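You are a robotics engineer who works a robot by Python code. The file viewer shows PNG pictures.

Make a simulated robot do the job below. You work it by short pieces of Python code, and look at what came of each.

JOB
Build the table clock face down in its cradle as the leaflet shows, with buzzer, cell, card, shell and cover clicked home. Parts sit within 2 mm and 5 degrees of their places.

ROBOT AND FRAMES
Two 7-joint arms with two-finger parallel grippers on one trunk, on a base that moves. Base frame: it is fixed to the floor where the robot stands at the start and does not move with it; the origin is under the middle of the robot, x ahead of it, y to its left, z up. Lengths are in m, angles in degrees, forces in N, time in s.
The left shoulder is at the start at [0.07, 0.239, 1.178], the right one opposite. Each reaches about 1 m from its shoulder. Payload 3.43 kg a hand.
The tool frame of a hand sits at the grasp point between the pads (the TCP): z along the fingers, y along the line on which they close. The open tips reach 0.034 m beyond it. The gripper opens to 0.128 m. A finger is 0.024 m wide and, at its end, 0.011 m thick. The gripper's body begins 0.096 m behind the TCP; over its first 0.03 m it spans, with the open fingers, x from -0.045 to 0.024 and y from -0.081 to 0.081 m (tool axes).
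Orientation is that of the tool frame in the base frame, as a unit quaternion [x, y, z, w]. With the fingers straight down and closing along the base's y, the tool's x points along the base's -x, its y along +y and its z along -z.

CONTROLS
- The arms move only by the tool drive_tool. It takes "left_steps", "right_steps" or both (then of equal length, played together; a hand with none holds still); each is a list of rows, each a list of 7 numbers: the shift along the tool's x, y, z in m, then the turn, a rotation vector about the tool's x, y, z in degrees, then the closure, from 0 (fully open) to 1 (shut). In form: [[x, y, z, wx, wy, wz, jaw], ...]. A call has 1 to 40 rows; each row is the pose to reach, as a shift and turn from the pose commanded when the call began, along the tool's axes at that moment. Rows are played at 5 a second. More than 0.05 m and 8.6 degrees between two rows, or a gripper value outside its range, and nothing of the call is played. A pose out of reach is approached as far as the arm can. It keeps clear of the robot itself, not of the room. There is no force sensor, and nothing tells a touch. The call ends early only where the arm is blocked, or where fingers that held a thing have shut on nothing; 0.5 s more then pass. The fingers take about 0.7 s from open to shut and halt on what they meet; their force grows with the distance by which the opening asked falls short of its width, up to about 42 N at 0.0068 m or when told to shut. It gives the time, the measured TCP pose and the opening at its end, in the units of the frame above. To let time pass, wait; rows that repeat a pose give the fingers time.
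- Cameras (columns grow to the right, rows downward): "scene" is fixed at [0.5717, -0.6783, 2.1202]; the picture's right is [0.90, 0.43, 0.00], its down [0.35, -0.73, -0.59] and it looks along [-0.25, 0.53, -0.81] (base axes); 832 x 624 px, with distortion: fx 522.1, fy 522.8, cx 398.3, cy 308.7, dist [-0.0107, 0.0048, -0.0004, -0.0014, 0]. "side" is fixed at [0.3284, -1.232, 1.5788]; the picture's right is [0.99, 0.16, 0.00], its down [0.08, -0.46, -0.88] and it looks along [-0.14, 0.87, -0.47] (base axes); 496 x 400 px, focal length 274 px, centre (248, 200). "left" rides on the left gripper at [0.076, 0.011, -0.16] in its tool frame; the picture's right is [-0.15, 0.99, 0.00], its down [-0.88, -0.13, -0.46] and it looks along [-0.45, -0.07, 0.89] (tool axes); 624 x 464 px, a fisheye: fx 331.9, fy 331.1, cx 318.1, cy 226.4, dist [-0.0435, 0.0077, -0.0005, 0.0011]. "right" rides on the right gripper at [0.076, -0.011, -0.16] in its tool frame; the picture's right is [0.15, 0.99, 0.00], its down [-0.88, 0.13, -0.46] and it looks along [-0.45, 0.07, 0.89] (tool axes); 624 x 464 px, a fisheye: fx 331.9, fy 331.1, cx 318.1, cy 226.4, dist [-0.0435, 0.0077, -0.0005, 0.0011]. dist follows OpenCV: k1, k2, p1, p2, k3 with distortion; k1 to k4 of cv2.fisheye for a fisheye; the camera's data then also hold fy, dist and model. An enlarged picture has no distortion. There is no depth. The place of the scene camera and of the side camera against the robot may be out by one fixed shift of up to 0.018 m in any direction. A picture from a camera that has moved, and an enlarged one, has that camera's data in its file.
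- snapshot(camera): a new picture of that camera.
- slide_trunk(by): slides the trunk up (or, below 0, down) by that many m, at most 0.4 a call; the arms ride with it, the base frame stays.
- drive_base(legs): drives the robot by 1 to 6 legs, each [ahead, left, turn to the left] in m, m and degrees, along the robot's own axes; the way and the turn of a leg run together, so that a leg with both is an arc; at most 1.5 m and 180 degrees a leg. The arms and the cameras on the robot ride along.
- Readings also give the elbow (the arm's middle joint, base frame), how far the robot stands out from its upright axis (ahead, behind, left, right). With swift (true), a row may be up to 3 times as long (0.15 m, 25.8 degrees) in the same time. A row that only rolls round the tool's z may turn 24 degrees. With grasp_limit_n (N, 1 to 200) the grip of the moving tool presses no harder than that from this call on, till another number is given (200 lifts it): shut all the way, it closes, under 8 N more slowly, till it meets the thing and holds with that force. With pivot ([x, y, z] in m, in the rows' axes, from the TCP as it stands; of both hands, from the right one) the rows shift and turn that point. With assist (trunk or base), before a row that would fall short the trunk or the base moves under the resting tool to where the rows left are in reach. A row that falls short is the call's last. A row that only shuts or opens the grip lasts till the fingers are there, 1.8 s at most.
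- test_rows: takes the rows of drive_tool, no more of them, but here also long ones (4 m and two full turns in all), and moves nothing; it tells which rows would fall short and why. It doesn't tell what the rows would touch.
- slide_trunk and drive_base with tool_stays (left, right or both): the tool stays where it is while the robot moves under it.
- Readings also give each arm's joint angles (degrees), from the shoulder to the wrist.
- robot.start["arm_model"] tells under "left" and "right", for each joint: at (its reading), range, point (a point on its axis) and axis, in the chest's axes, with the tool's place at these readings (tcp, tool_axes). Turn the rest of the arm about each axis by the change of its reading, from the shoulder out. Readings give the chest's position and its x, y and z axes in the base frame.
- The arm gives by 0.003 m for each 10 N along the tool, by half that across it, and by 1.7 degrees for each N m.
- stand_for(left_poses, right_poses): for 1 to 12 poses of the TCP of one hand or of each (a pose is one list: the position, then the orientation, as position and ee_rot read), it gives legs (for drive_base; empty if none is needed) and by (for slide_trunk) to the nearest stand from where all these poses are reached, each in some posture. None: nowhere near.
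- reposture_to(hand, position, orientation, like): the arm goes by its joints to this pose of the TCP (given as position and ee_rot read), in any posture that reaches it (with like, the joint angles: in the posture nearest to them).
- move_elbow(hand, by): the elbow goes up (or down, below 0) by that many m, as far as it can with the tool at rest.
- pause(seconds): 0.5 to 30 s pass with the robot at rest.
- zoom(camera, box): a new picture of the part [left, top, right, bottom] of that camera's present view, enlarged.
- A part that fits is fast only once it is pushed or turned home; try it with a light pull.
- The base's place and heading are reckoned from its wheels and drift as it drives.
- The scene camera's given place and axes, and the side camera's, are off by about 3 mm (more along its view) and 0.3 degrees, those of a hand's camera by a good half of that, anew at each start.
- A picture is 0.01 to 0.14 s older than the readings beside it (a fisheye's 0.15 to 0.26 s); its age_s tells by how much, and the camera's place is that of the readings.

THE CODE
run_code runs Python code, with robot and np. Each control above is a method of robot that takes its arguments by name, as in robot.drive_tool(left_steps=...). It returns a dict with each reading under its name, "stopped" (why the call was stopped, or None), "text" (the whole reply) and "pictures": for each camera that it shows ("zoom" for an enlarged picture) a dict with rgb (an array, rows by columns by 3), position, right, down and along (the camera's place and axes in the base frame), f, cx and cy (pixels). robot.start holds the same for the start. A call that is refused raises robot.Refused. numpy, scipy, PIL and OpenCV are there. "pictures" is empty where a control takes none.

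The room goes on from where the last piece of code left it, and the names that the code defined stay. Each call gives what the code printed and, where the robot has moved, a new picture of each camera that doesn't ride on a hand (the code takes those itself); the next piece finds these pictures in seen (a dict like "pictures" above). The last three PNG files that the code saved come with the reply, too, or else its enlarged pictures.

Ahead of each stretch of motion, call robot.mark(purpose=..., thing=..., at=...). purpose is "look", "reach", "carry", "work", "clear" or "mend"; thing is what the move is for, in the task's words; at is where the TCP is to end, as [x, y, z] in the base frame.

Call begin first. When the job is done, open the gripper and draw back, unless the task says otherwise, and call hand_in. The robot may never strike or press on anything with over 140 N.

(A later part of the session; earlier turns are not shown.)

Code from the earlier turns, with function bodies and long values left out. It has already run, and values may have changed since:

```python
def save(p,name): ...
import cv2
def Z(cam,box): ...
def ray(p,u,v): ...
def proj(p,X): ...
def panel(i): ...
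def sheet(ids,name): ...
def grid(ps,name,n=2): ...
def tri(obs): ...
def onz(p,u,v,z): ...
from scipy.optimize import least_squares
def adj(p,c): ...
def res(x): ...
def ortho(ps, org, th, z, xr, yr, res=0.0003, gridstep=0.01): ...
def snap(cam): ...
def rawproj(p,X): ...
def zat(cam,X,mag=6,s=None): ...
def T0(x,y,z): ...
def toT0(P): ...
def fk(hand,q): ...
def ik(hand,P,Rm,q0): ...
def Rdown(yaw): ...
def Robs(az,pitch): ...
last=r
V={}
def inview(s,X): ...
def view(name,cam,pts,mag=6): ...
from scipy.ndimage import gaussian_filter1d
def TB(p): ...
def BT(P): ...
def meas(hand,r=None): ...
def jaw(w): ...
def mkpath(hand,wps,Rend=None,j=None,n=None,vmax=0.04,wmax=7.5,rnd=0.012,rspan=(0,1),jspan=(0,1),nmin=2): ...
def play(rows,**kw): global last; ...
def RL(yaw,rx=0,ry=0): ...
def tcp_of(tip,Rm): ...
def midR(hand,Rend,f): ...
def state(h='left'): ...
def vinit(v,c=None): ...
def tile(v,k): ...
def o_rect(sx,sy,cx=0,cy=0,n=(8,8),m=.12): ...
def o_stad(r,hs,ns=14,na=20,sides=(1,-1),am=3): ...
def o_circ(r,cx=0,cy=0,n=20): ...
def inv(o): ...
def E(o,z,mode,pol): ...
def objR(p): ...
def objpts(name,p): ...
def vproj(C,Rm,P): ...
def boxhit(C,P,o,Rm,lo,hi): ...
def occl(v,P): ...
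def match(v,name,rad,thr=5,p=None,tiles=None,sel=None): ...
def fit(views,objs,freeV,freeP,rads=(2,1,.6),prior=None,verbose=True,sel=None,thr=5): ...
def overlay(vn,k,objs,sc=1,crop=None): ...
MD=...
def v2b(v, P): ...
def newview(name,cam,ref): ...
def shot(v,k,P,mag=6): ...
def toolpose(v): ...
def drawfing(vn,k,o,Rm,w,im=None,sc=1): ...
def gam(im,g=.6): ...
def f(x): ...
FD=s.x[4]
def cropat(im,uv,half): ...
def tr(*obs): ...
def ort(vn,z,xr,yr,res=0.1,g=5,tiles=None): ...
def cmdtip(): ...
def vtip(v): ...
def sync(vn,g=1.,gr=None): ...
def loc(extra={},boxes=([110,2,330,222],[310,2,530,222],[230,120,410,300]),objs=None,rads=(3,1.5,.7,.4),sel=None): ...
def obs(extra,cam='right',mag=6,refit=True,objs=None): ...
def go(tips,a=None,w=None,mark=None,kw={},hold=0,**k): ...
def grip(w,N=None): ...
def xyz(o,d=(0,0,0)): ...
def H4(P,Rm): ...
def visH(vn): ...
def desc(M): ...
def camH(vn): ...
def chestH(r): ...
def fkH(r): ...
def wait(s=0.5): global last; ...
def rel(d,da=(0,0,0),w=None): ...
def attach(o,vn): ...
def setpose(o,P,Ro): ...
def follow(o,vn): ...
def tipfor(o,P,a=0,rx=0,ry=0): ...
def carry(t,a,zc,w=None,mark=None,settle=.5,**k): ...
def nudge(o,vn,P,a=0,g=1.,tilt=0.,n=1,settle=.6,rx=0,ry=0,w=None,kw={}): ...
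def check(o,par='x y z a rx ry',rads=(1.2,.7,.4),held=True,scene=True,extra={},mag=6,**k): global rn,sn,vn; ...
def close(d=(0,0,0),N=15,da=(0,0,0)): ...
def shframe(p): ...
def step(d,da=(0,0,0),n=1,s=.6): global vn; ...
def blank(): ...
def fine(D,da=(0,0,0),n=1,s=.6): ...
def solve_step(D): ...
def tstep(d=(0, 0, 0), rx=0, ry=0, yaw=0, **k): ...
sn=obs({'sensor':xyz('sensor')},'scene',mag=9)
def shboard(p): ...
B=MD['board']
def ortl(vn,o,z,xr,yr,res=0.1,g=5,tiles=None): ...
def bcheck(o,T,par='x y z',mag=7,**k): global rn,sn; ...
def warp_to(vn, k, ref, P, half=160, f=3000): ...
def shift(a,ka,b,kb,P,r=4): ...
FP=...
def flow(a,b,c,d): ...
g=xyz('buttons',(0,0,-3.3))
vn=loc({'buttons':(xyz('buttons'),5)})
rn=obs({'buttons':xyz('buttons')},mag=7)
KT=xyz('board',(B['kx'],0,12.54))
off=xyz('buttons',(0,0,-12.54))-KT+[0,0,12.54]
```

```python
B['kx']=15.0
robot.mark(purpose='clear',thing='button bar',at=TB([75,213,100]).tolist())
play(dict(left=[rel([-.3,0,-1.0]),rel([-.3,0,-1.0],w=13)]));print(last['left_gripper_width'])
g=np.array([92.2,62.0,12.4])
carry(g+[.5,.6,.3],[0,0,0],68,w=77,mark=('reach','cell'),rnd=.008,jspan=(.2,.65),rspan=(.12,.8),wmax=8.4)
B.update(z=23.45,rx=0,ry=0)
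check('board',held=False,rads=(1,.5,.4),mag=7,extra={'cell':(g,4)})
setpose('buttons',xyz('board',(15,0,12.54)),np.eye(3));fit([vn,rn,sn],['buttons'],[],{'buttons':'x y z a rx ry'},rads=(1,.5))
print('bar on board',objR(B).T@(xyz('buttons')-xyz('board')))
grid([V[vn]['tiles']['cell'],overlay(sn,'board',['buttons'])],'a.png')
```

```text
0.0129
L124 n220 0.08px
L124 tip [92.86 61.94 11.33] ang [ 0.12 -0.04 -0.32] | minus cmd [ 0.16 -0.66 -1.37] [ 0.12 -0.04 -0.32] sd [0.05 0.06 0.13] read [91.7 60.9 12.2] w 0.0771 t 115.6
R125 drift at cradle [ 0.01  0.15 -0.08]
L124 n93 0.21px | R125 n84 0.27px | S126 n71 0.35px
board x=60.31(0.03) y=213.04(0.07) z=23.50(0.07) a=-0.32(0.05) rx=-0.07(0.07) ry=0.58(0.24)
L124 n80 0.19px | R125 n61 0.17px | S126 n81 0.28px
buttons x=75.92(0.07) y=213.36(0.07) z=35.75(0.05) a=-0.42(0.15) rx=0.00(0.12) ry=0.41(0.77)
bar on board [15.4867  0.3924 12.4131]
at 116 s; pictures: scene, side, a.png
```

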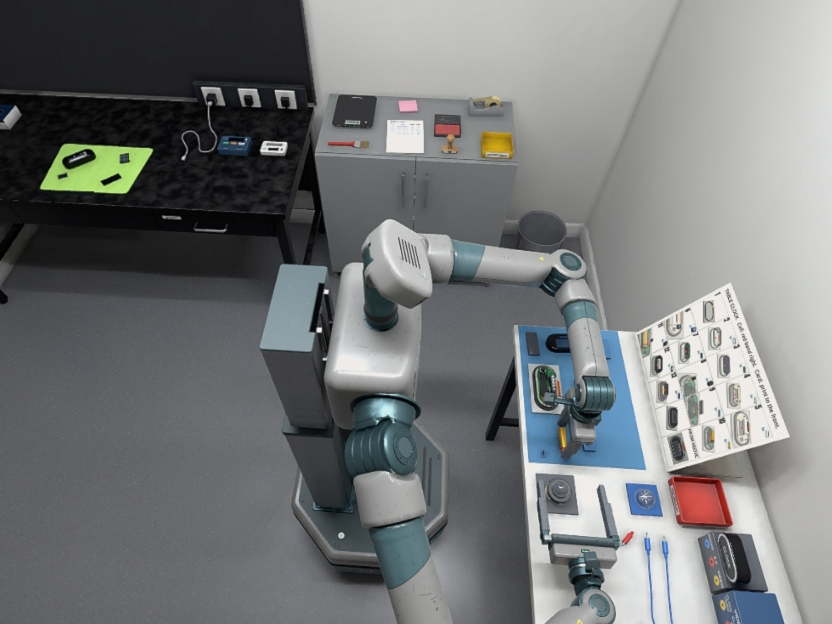

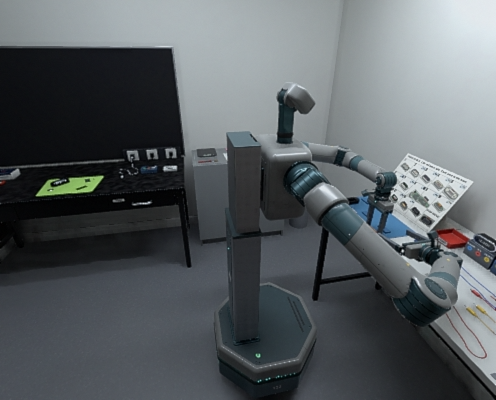

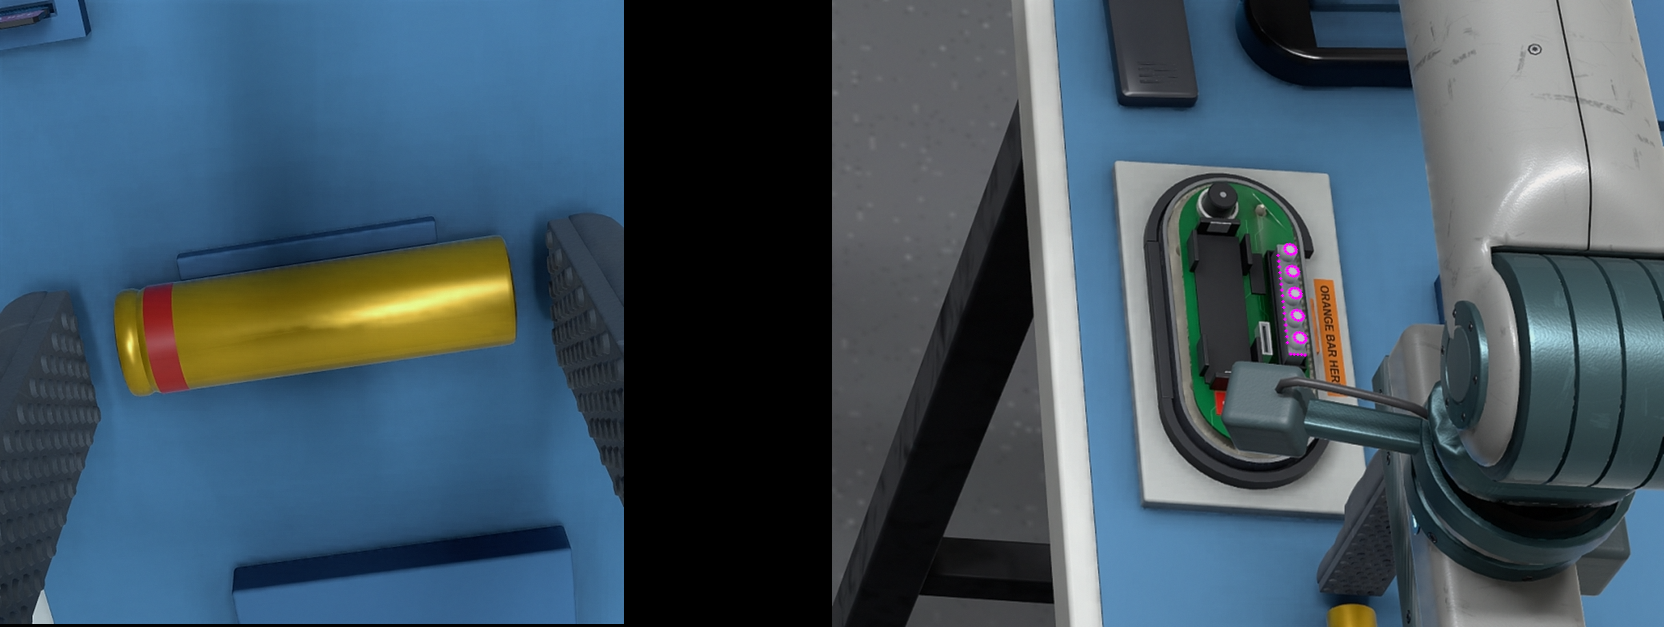

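```python
MD['cell']=dict(x=92.2,y=62.0,z=9.2,a=0,rx=0,r=9.1,L=65)
def cellpts(p,C):
    Rm=objR(dict(a=p['a'],rx=p.get('rx',0)));o=np.array([p['x'],p['y'],p['z']]);c=Rm.T@(C-o);ph=np.arctan2(c[2],c[0]);be=np.arccos(p['r']/np.hypot(c[0],c[2]))
    P=[];N=[];pol=[]
    for s in(1,-1):
        n=np.array([np.cos(ph+s*be),0,np.sin(ph+s*be)])
        for y in np.linspace(-20,30,20):P.append(n*p['r']+[0,y,0]);N.append(n);pol.append([1,.5,-1])
    for y,s in((p['b1'],1),(p['b2'],-1)):
        for t in np.linspace(-1,1,14):P.append([p['r']*np.cos(ph+t),y,p['r']*np.sin(ph+t)]);N.append([0,s,0]);pol.append([0,-1,.5])
    return np.array(P)@Rm.T+o,np.array(N)@Rm.T,np.array(pol,float)
def pmatch(v,P,N,Tn,pol,rad,thr=5,occ=True):
    x,zz=vproj(v['C'],v['R'],P);t=vproj(v['C'],v['R'],P+Tn*.1)[0]-x;t/=np.linalg.norm(t,axis=1)[:,None]
    n=np.c_[t[:,1],-t[:,0]];n*=np.sign(((vproj(v['C'],v['R'],P+N*.1)[0]-x)*n).sum(1))[:,None];out=[];oc=occl(v,P) if occ else np.zeros(len(P),bool)
    Ts=sorted(v['tiles'].values(),key=lambda T:-T['f'])
    for i in np.where(~oc)[0]:
        for T in Ts:
            uv=x[i]*T['f']+[T['cx']-.5,T['cy']-.5];rp=max(2,rad*T['f']/zz[i]);h,w=T['rgb'].shape[:2]
            if not(rp+3<uv[0]<w-rp-4 and rp+3<uv[1]<h-rp-4):continue
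            s=np.arange(-rp-2,rp+2,.125);G=(uv+n[i]*s[None,:,None]+t[i]*np.arange(-1,2)[:,None,None]).astype(np.float32)
            pr=cv2.remap(T['rgb'],G[...,0],G[...,1],cv2.INTER_LINEAR).astype(float).mean(0)@(pol[i]/np.linalg.norm(pol[i]))
            g=(-gaussian_filter1d(pr,6,order=1,mode='nearest')*8)[16:-16];j=g.argmax()
            if 0<j<len(g)-1 and g[j]>thr: out.append((i,*(x[i]+n[i]*s[16+j]/T['f']),*n[i],T['f']))
            break
    return np.array(out).reshape(-1,6)
def pfit(o,ptsf,views,keys,rads=(1.2,.6),prior={},occ=True):
    p=MD[o];keys=keys.split()
    for rad in rads:
        Ms={a:pmatch(V[a],*ptsf(p,V[a]['C']),rad,occ=occ) for a in views}
        def rs(x):
            q=dict(p);q.update(zip(keys,x));return [((vproj(V[a]['C'],V[a]['R'],ptsf(q,V[a]['C'])[0][m[:,0].astype(int)])[0]-m[:,1:3])*m[:,3:5]).sum(1)*m[:,5] for a,m in Ms.items()]
        x0=np.array([p.get(k,0) for k in keys],float)
        s=least_squares(lambda x:np.concatenate(rs(x)+[(x-x0)/np.array([prior.get(k,20) for k in keys])]),x0,loss='cauchy',f_scale=.7);p.update(zip(keys,s.x))
    print(o,{k:round(float(p[k]),2) for k in keys},[(a,len(r),round(float(np.median(abs(r))),2)) for a,r in zip(views,rs(s.x)) if len(r)])
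def cellf(p,C):
    P,N,pol=cellpts(p,C);ax=objR(dict(a=p['a'],rx=p.get('rx',0)))[:,1];o=np.array([p['x'],p['y'],p['z']])
    Tn=np.where((abs(N@ax)>.9)[:,None],np.cross(ax,P-o)/p['r'],ax);return P,N,Tn,pol
MD['cell'].update(b1=-22.2,b2=-27.2)
pfit('cell',cellf,['S0','R1','L71','L112',vn,'R110'],'x z a r b1 b2')
print(onz(tile(vn,'cell'),116,340,16),onz(tile(vn,'cell'),515,290,16))
close([-.6,0,1.9],30)
vn=loc({'cell':(g,4)});pfit('cell',cellf,[vn],'x y a');print(xyz('cell')-vtip(vn)[0])
grid([V[vn]['tiles']['cell']],'a.png',1)
```

```text
cell {'x': 92.37, 'z': 9.11, 'a': 0.03, 'r': 9.02, 'b1': -22.43, 'b2': -27.18} [('S0', 62, 0.36), ('R1', 64, 0.43), ('L71', 68, 0.19), ('L112', 29, 0.08), ('L124', 68, 0.22), ('R110', 67, 0.29)]
[88.5993 29.7031 16.    ] [89.8438 94.6119 16.    ]
width 0.064
L127 n211 0.08px
L127 tip [91.69 62.05 13.54] ang [ 0.11  0.04 -0.2 ] | minus cmd [-0.41 -0.55 -1.06] [ 0.11  0.04 -0.2 ] sd [0.05 0.06 0.14] read [89.5 61.9 14.3] w 0.064 t 116.8
cell {'x': 92.35, 'y': 62.03, 'a': 0.01} [('L127', 68, 0.18)]
[ 0.6616 -0.0207 -4.4262]
at 117 s; pictures: scene, side, a.png
```

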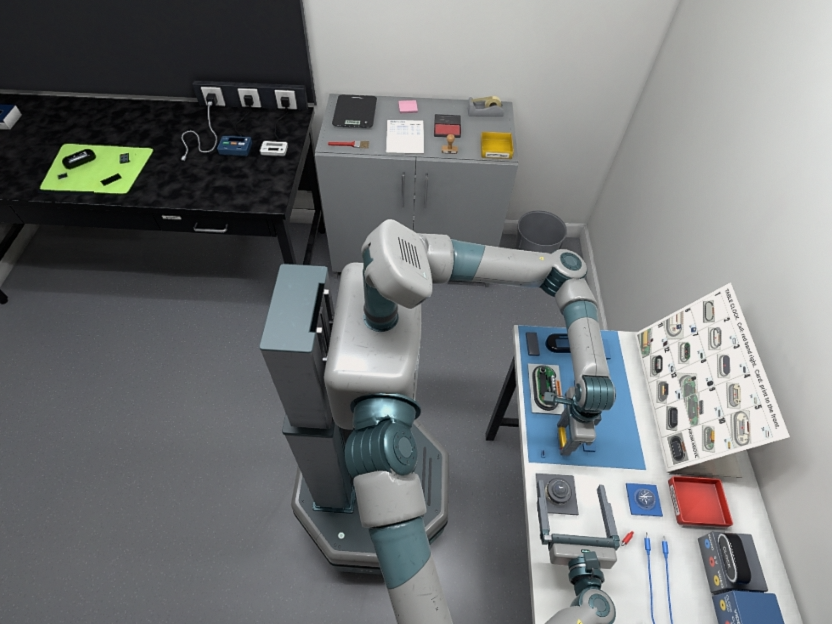

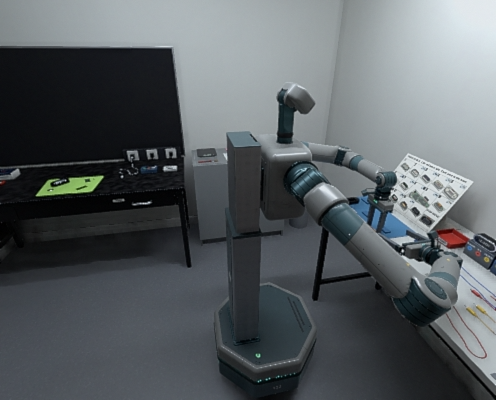

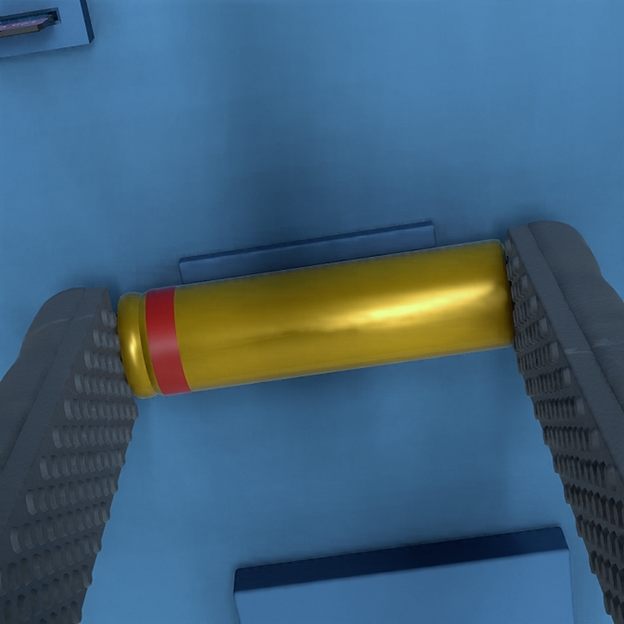

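```python
MD['cell'].update(ry=0);attach('cell',vn);B.update(z=23.45,rx=0,ry=0)
CT_=xyz('board',(-9,0,9.6));t,a=tipfor('cell',CT_+[0,0,13.8],B['a']);print(t,a)
carry(t+[.4,.6,.5],a,76,mark=('carry','cell',t-[0,0,13.8]),rnd=.008)
def cellcheck():
    global vn,rn,sn,CT_
    follow('cell',vn);p0=xyz('cell')
    for k,y in(('cl',26),('cr',-26)): shot(V[vn],k,xyz('cell',(0,y,-5)),6)
    rn=obs({'cell':xyz('board',(0,0,8))},mag=7);sn=obs({'cell':xyz('board')},'scene',mag=8)
    fit([vn,rn,sn],['board'],[],{'board':'x y z a'},rads=(1,.5,.4))
    pfit('cell',cellf,[vn,rn,sn],'x y z a rx',prior={'z':.3,'rx':.3})
    CT_=xyz('board',(-9,0,9.6));print('by hand',(p0-CT_).round(2),'seen',(xyz('cell')-CT_).round(2),'yaw',round(MD['cell']['a']-B['a'],2))
    grid([gam(V[vn]['tiles'][k]['rgb'],.7) for k in('cr','cl')]+[V[rn]['tiles']['cell']],'a.png',3)
vn=loc();cellcheck()
```

```text
in hand [-0.03 -0.65 -4.43] [  0.12   0.19 -90.1 ]
[ 50.6492 213.11    51.2762] [-0.2153  0.0422 -0.2021]
L128 n238 0.20px
L128 tip [ 51.83 213.2   50.92] ang [ 0.09  0.11 -0.19] | minus cmd [ 0.78 -0.51 -0.86] [0.3  0.07 0.01] sd [0.06 0.05 0.06] read [ 52.5 211.9  51.8] w 0.064 t 119.8
R129 drift at cradle [ 0.14 -0.9   0.24]
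L128 n27 0.54px | R129 n70 0.53px | S130 n38 0.43px
board x=60.13(0.05) y=212.98(0.05) z=23.68(0.06) a=-0.08(0.07)
cell {'x': 51.82, 'y': 213.43, 'z': 48.04, 'a': -0.11, 'rx': 0.14} [('L128', 68, 0.12), ('S130', 23, 0.38)]
by hand [ 1.35  0.2  13.21] seen [ 0.68  0.45 14.76] yaw -0.03
at 120 s; pictures: scene, side, a.png
```

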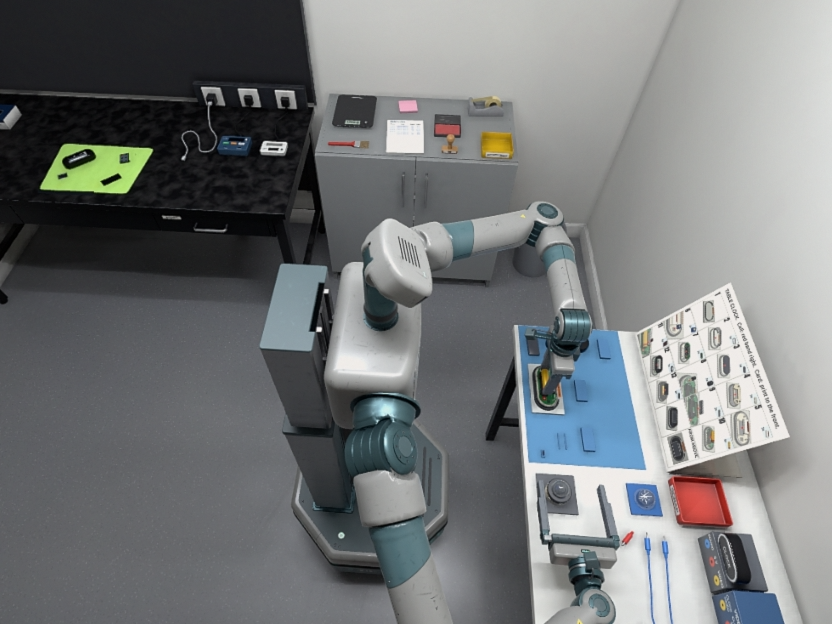

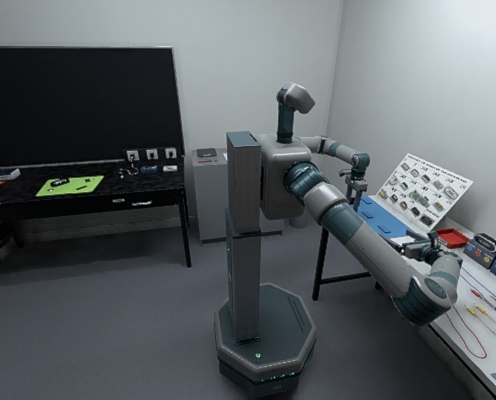

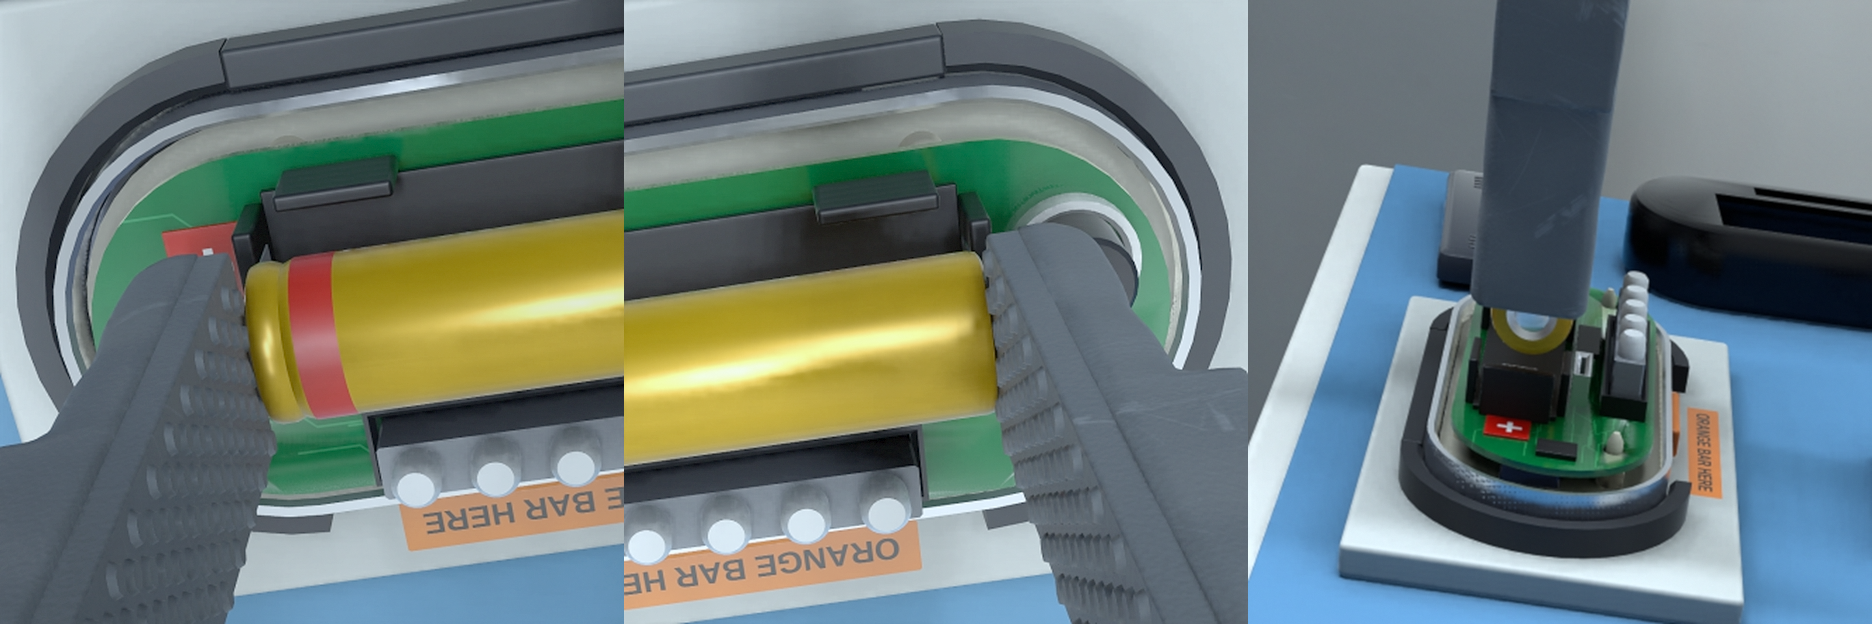

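```python
def cellcheck():
    global vn,rn,sn,CT_
    follow('cell',vn);p0=xyz('cell')
    for k,y in(('cl',26),('cr',-26)): shot(V[vn],k,xyz('cell',(0,y,-5)),6)
    rn=obs({'cell':xyz('board',(0,0,8))},mag=7);sn=obs({'cell':xyz('board')},'scene',mag=8)
    fit([vn,rn,sn],['board'],[],{'board':'x y z a'},rads=(1,.5,.4))
    pfit('cell',cellf,[vn],'y z a')
    CT_=xyz('board',(-9,0,9.6));print('by hand',(p0-CT_).round(2),'seen',(xyz('cell')-CT_).round(2),'yaw',round(MD['cell']['a']-B['a'],2))
    grid([gam(V[vn]['tiles'][k]['rgb'],.7)[100:520] for k in('cr','cl')]+[V[rn]['tiles']['cell']['rgb'][150:570]],'a.png',3)
play(dict(left=[rel([-1.0,0,-1],(-.3,0,0)),rel([-1.1,0,-3],(-.3,0,0)),rel([-1.1,0,-5.5],(-.3,0,0)),rel([-1.1,0,-7.5],(-.3,0,0))]));wait(.5)
vn=loc();cellcheck()
```

```text
L131 n226 0.20px
L131 tip [ 50.   213.24  45.09] ang [-0.41  0.15 -0.16] | minus cmd [ 0.05 -0.47  0.81] [0.11 0.11 0.04] sd [0.06 0.05 0.06] read [ 48.8 213.   45.3] w 0.064 t 121.5
R132 drift at cradle [-0.08  0.41 -0.05]
L131 n26 0.41px | R132 n64 0.43px | S133 n28 0.29px
board x=59.95(0.05) y=213.23(0.04) z=23.56(0.07) a=-0.06(0.09)
cell {'y': 213.14, 'z': 40.52, 'a': -0.44} [('L131', 67, 0.34)]
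by hand [-0.3  -0.02  7.5 ] seen [-0.3  -0.09  7.36] yaw -0.39
at 121 s; pictures: scene, side, a.png
```

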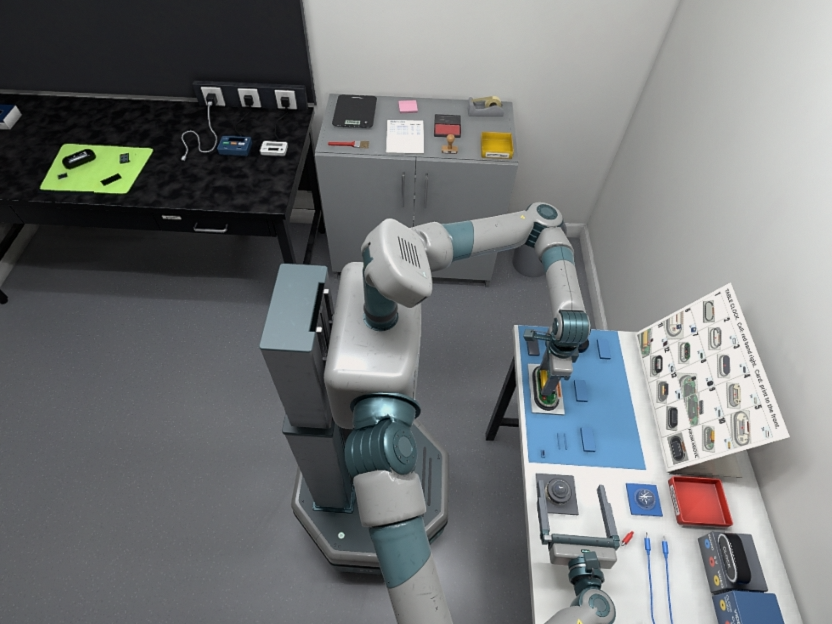

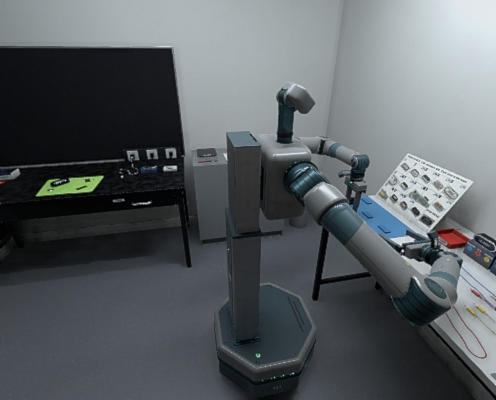

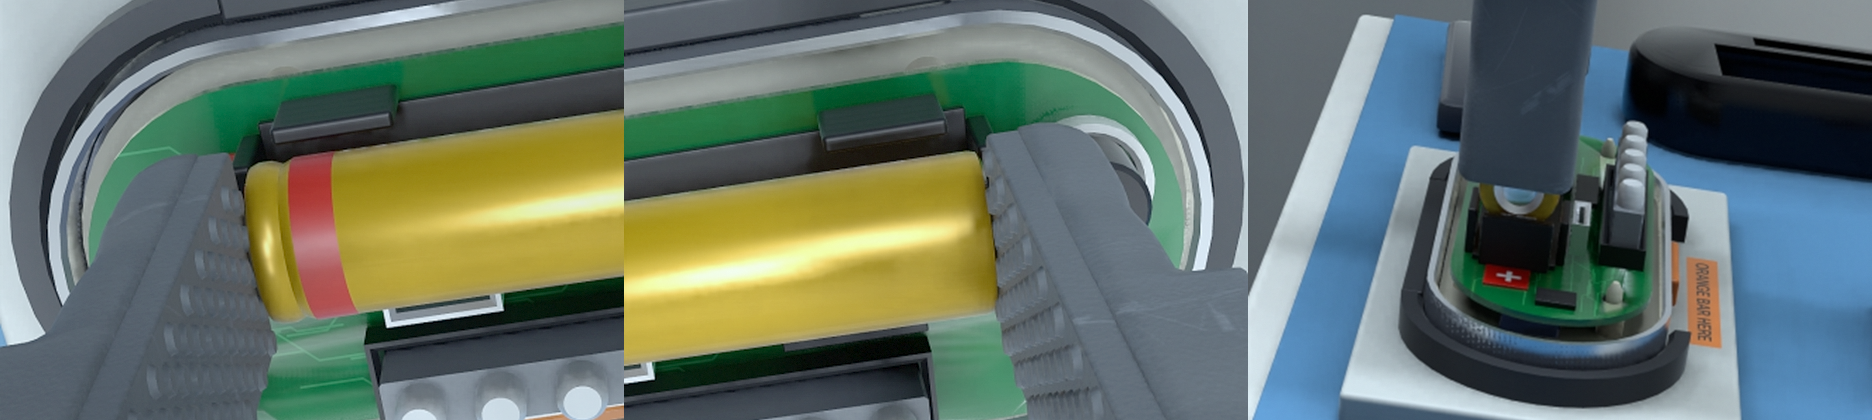

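```python
robot.mark(purpose='work',thing='cell',at=tcp_of([50.5,213.2,37],RL(0)).tolist())
play(dict(left=[rel([.4,0,z]) for z in(-2.5,-5,-7,-8.5,-10,-11)]));wait(.5)
vn=loc();cellcheck()
```

```text
L134 n219 0.18px
L134 tip [ 50.4  213.15  37.73] ang [-0.4   0.1  -0.34] | minus cmd [ 0.05 -0.56  4.46] [ 0.12  0.06 -0.14] sd [0.05 0.05 0.06] read [ 50.5 212.7  38.1] w 0.064 t 123.3
R135 drift at cradle [ 0.29 -0.46  0.02]
L134 n35 0.23px | R135 n50 0.45px | S136 n21 0.29px
board x=59.90(0.06) y=213.17(0.04) z=23.29(0.07) a=-0.05(0.12)
cell {'y': 213.07, 'z': 33.31, 'a': -0.76} [('L134', 66, 0.3)]
by hand [ 0.17 -0.05  0.42] seen [ 0.17 -0.1   0.42] yaw -0.72
at 123 s; pictures: scene, side, a.png
```

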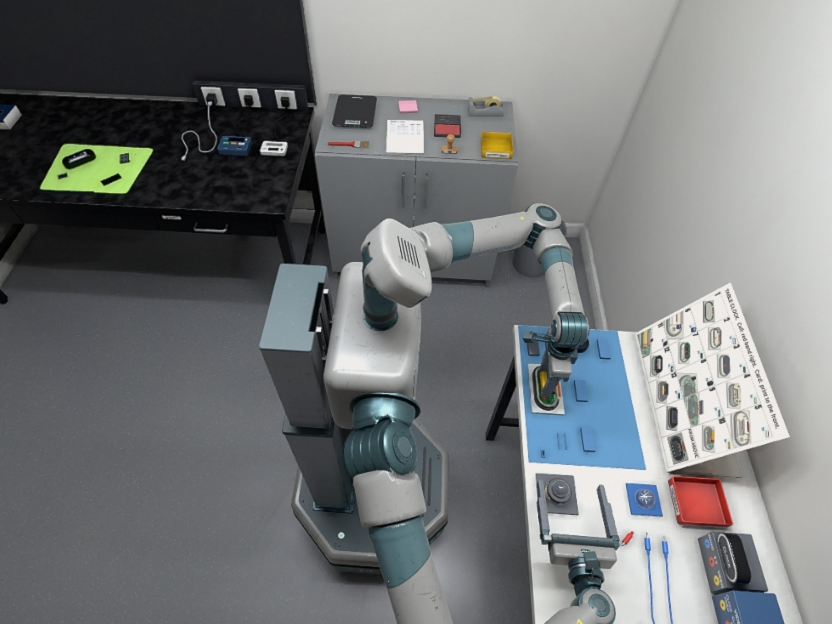

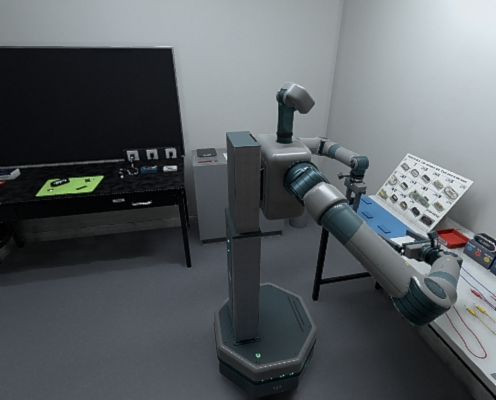

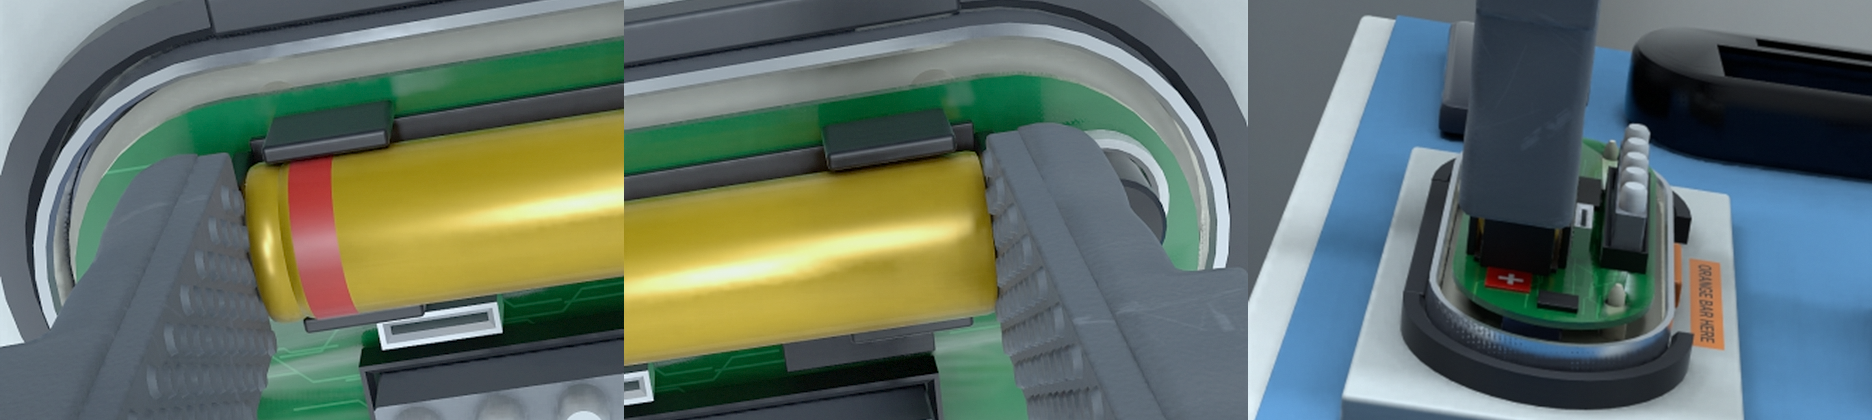

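```python
r_a,s_a=rn,sn
for k in('ringR','lcontact'):FP.pop(k)
step([0,0,5.8],n=3);cellcheck();flow(r_a,rn,s_a,sn)
```

```text
L137 n219 0.20px
L137 tip [ 50.13 213.26  39.85] ang [-0.41  0.17 -0.12] | minus cmd [-0.22 -0.45  0.77] [0.11 0.12 0.08] sd [0.05 0.05 0.06] read [ 48.7 212.2  41.5] w 0.064 t 124.8
asked [0.  0.  5.8] got [-0.27  0.11  2.11] [-0.01  0.07  0.22]
R138 drift at cradle [-0.24  0.16 -0.13]
L137 n34 0.29px | R138 n56 0.49px | S139 n24 0.31px
board x=59.67(0.05) y=213.26(0.04) z=25.29(0.06) a=-0.16(0.11)
cell {'y': 213.18, 'z': 35.43, 'a': -0.78} [('L137', 67, 0.29)]
by hand [ 0.11 -0.05  0.53] seen [ 0.11 -0.1   0.54] yaw -0.62
label right [-0.26  0.04  1.  ] scene [0.02 0.02 1.  ]
plus right [-0.26 -1.98  1.  ] scene [ 0.24 -0.96  0.99]
slot right [-0.2  -2.04  0.99] scene [1.22 1.98 0.3 ]
rpin right [-0.3  -1.86  0.85] scene [-0.08 -0.18  0.92]
chip right [-0.24 -1.94  1.  ] scene [ 0.24 -1.02  0.97]
at 125 s; pictures: scene, side, a.png
```

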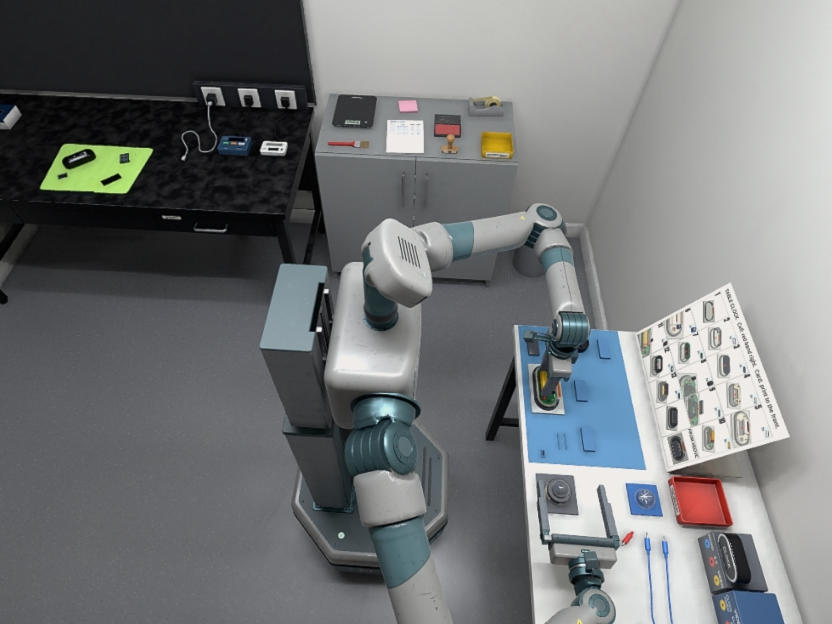

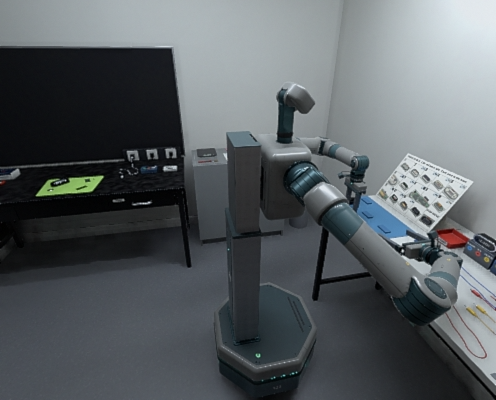

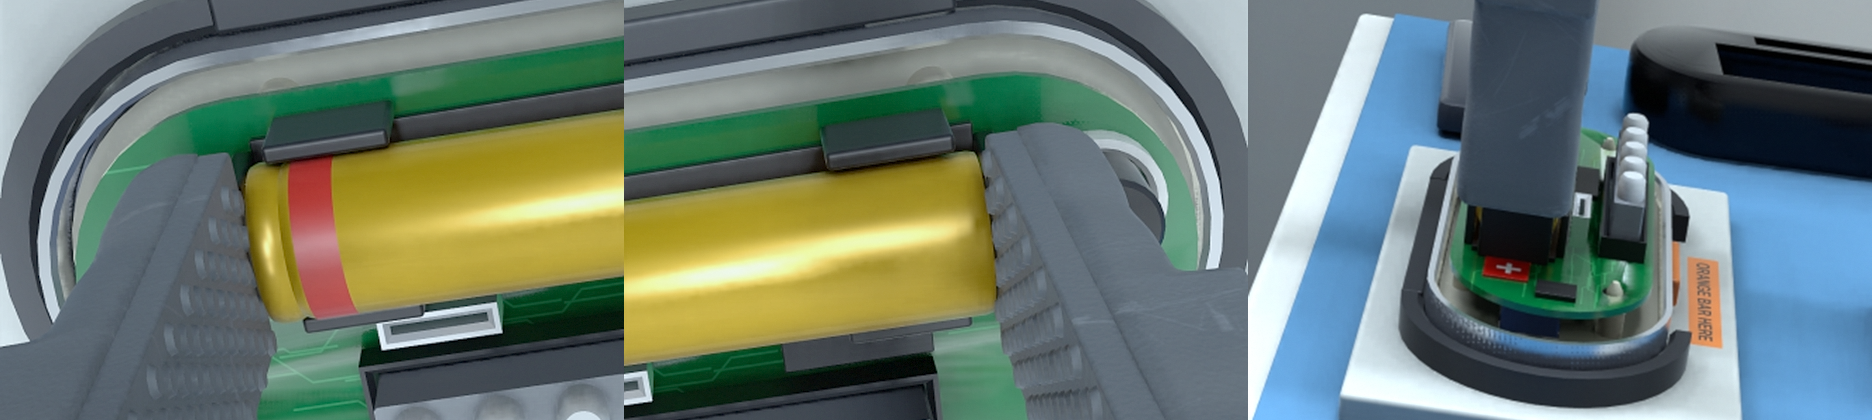

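```python
play(dict(left=[rel([.2,-.6,-1.2]),rel([.2,-.6,-2.3])]))
robot.mark(purpose='clear',thing='cell',at=TB([51,213,105]).tolist())
grip(72)
MD['card']=dict(x=38.0,y=23.95,z=15.1,a=0,rx=0,ry=0)
g=xyz('card',(0,0,-2.2))
carry(g+[.6,.5,.6],[-90,0,0],72,w=17,mark=('reach','card'),rnd=.008,jspan=(.3,.8),rspan=(.12,.8),wmax=8.4)
B.update(z=23.45,rx=0,ry=0,y=212.8,x=60)
check('board',held=False,rads=(1,.5,.4),mag=7,extra={'card':(g,10)})
shot(V[rn],'card',g,12);shot(V[sn],'card',g,14)
o,Rm=toolpose(V[vn])
grid([gam(V[vn]['tiles']['card']['rgb']),gam(drawfing(rn,'card',o,Rm,last['left_gripper_width']*1000+2*FD),.7)],'a.png')
```

```text
width 0.0719
L140 n119 0.07px
L140 tip [37.71 24.02 13.27] ang [-89.9   -0.     0.12] | minus cmd [-0.89 -0.43 -0.23] [ 0.1  -0.    0.12] sd [0.06 0.06 0.11] read [36.6 23.9 14.2] w 0.0169 t 131.1
R141 drift at cradle [-0.17  0.63 -0.01]
R141 n7 0.32px | S142 n93 0.23px
board x=61.13(0.13) y=215.08(0.20) z=21.08(0.31) a=-0.01(0.11) rx=0.14(0.15) ry=-1.33(0.62)
at 131 s; pictures: scene, side, a.png
```

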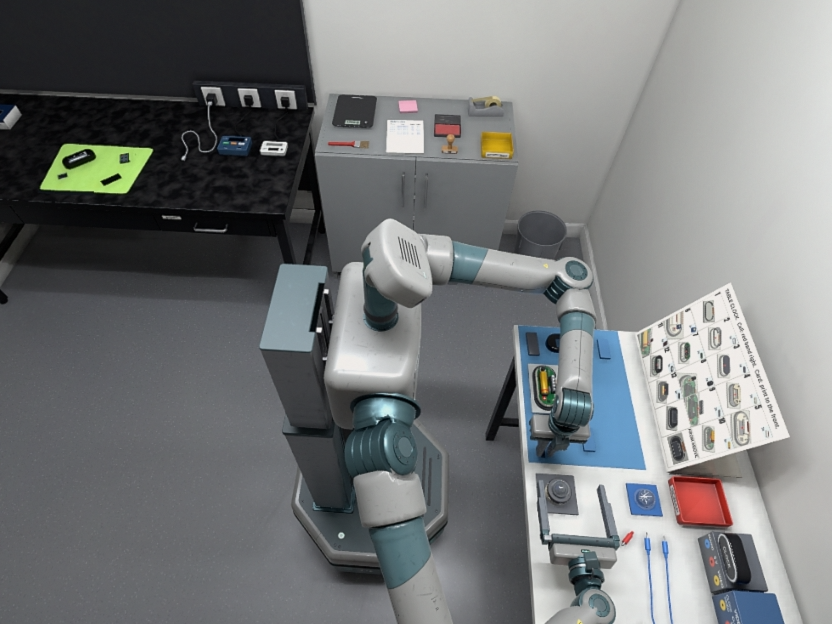

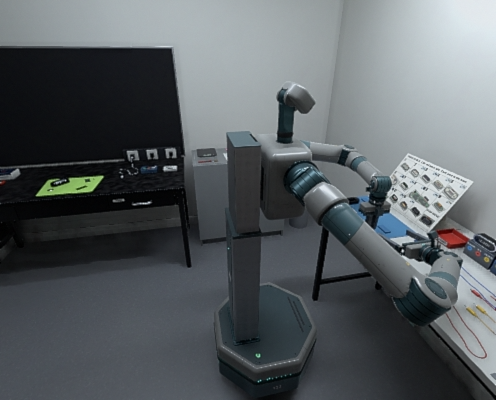

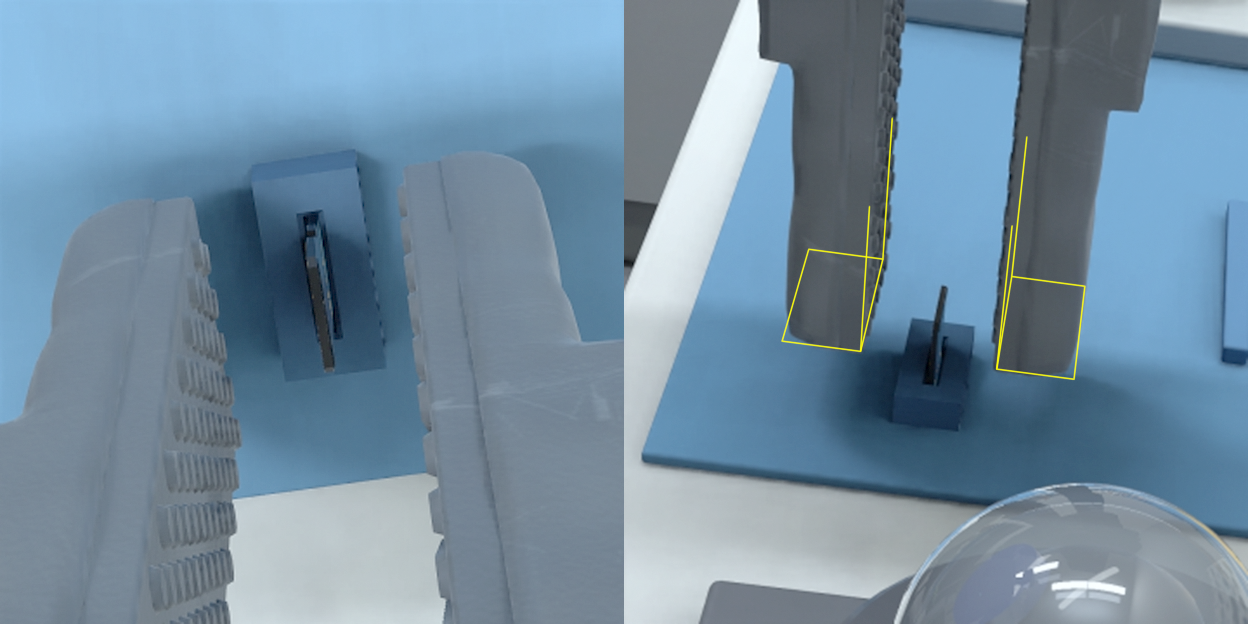

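```python
B.update(z=23.45,rx=0,ry=0,y=213.4,x=60.3,a=-.2);fit([sn],['board'],[],{'board':'x y a'},rads=(1,.5,.4))
print(tr((vn,'card',311,258),(rn,'card',320,286.5)))
print(onz(tile(vn,'card'),311.5,258.5,15.1),onz(tile(vn,'card'),329.5,371.5,15.1))
ims=[gam(warp_to(a,k,a,(38,24,10),200,V[a]['tiles'][k]['f']*m),.6) for a,k,m in((rn,'card',2.5),('L124','w0',3),('L71','w1',4),('L40','w4',4))]
grid(ims,'a.png',4)
```

```text
S142 n93 0.28px
board x=60.36(0.07) y=213.74(0.08) a=-0.06(0.11)
(array([37.95, 29.34, 14.29]), array([0.02, 0.02]))
[38.0209 29.6487 15.1   ] [37.9866 18.8282 15.1   ]
at 131 s; pictures: a.png
```

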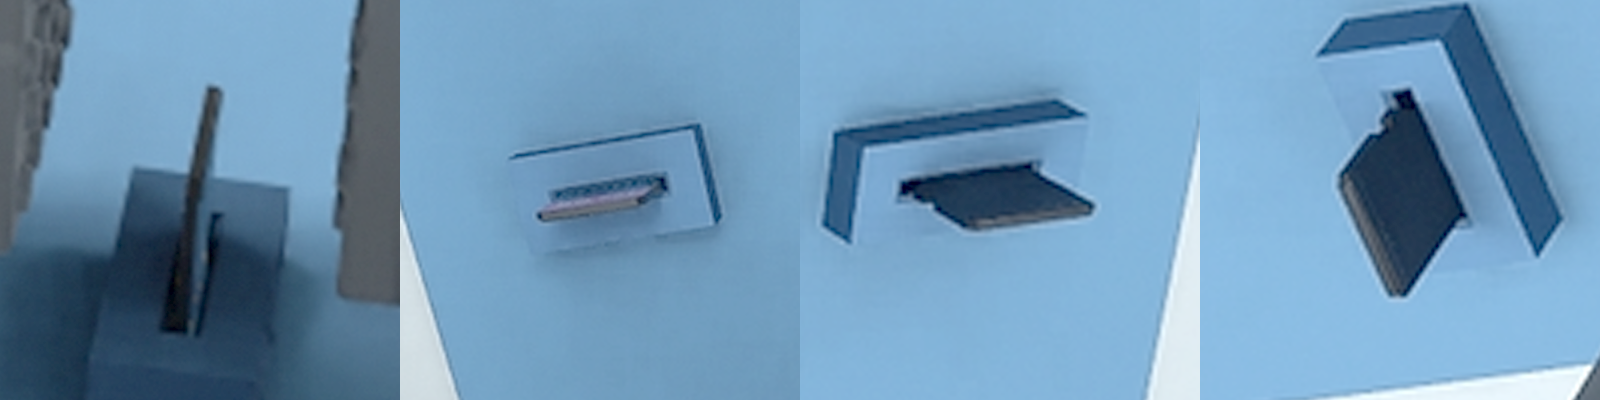

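```python
grid([gam(ort(a,15,(33,43),(15,33),.04,2),.6) for a in('L124','L40','L71','L140',rn,'S0')],'a.png',3)
print([(a,V[a]['C'].round(0)) for a in('L124','L40','L71','L140',rn)])
```

```text
[('L124', array([ 15.,  73., 203.])), ('L40', array([172., 147., 204.])), ('L71', array([134., 158., 217.])), ('L140', array([ 49., 101., 206.])), ('R141', array([  57., -257.,  207.]))]
at 131 s; pictures: a.png
```

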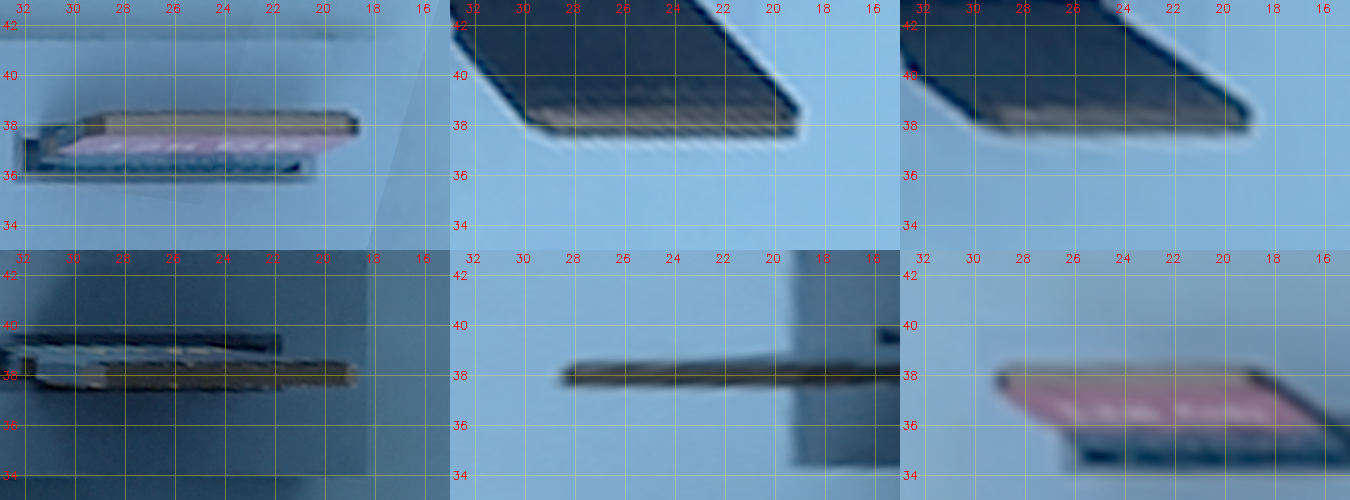

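```python
MD['card'].update(y=24.1,z=15.0)
close(N=15);wait(.5)
vn=loc({'card':(g,10)});rn=obs({'card':g},mag=12)
o,Rm=toolpose(V[vn])
grid([gam(V[vn]['tiles']['card']['rgb']),gam(warp_to(rn,'card',rn,(38,20,10),312,V[rn]['tiles']['card']['f']*2.2),.7)],'a.png')
```

```text
width 0.0001
L143 n119 0.07px
L143 tip [37.84 23.83 13.49] ang [-89.9   -0.09   0.  ] | minus cmd [-0.76 -0.62 -0.01] [ 0.1  -0.09  0.  ] sd [0.07 0.06 0.14] read [36.8 23.8 14.5] w 0.0001 t 132.8
R144 drift at cradle [ 0.13 -0.38  0.1 ]
at 133 s; pictures: scene, side, a.png
```

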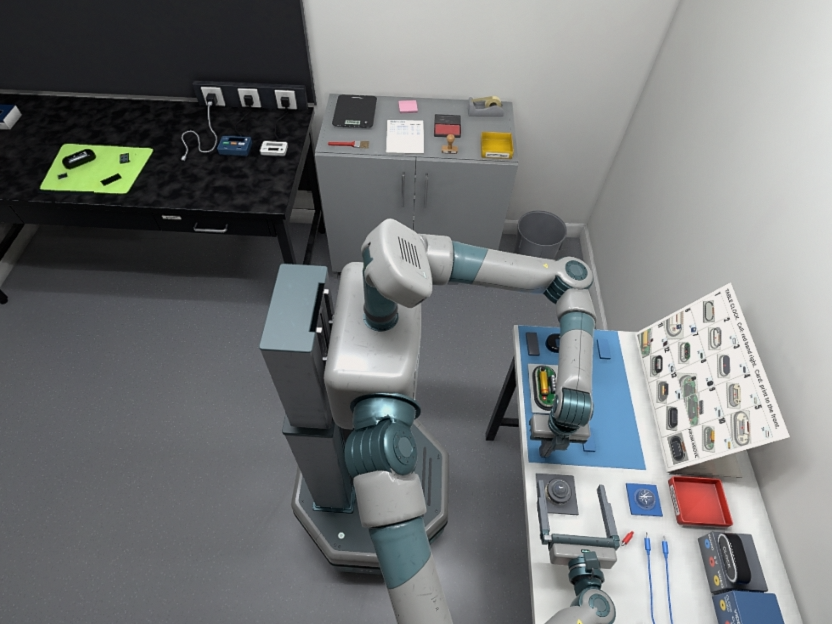

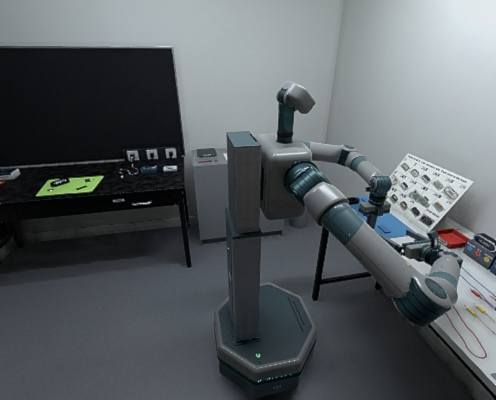

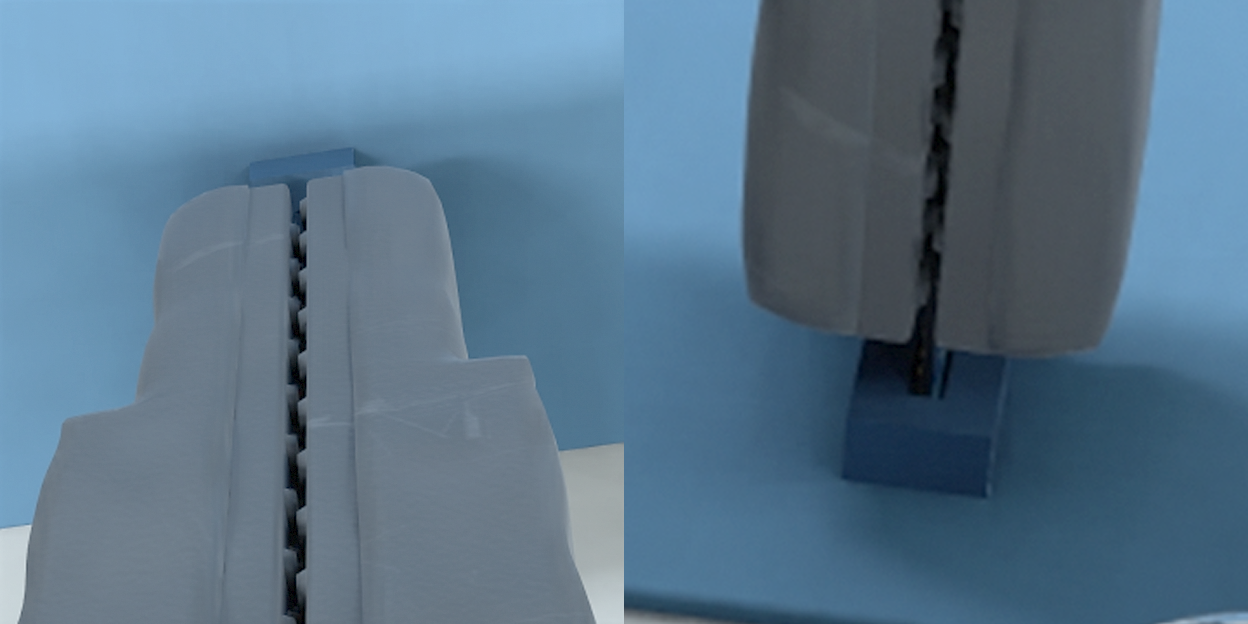

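```python
MD['card']['x']=vtip(vn)[0][0];MD['card']['a']=vtip(vn)[1][0]+90;attach('card',vn);r_a=rn
shot(V[vn],'card',g,10)
s_a=obs({'card':g},'scene',mag=14)
SL=xyz('board',(B['sx'],B['sy'],B['sz']))
robot.mark(purpose='carry',thing='card',at=tcp_of(SL+[0,0,12],RL(-90)).tolist())
step([0,0,2.6],n=2);rn=obs({'card':g},mag=12);sn=obs({'card':g},'scene',mag=14)
grid([gam(warp_to(a,'card',r_a,(38,20,8),200,V[rn]['tiles']['card']['f']*2.5),.55) for a in(r_a,rn)]+[gam(warp_to(a,'card',s_a,(38,22,6),200,V[sn]['tiles']['card']['f']*3),.55) for a in(s_a,sn)],'a.png',4)
```

```text
in hand [0.   0.27 1.51] [ 0.09 -0.    0.  ]
L146 n121 0.05px
L146 tip [37.69 23.89 15.74] ang [-89.91  -0.09  -0.01] | minus cmd [-0.91 -0.56 -0.36] [ 0.09 -0.09 -0.01] sd [0.07 0.07 0.15] read [36.2 23.4 16.9] w 0.0001 t 134.2
asked [0.  0.  2.6] got [-0.16  0.06  2.25] [-0.    0.   -0.02]
R147 drift at cradle [ 0.01 -0.01 -0.02]
at 134 s; pictures: scene, side, a.png
```

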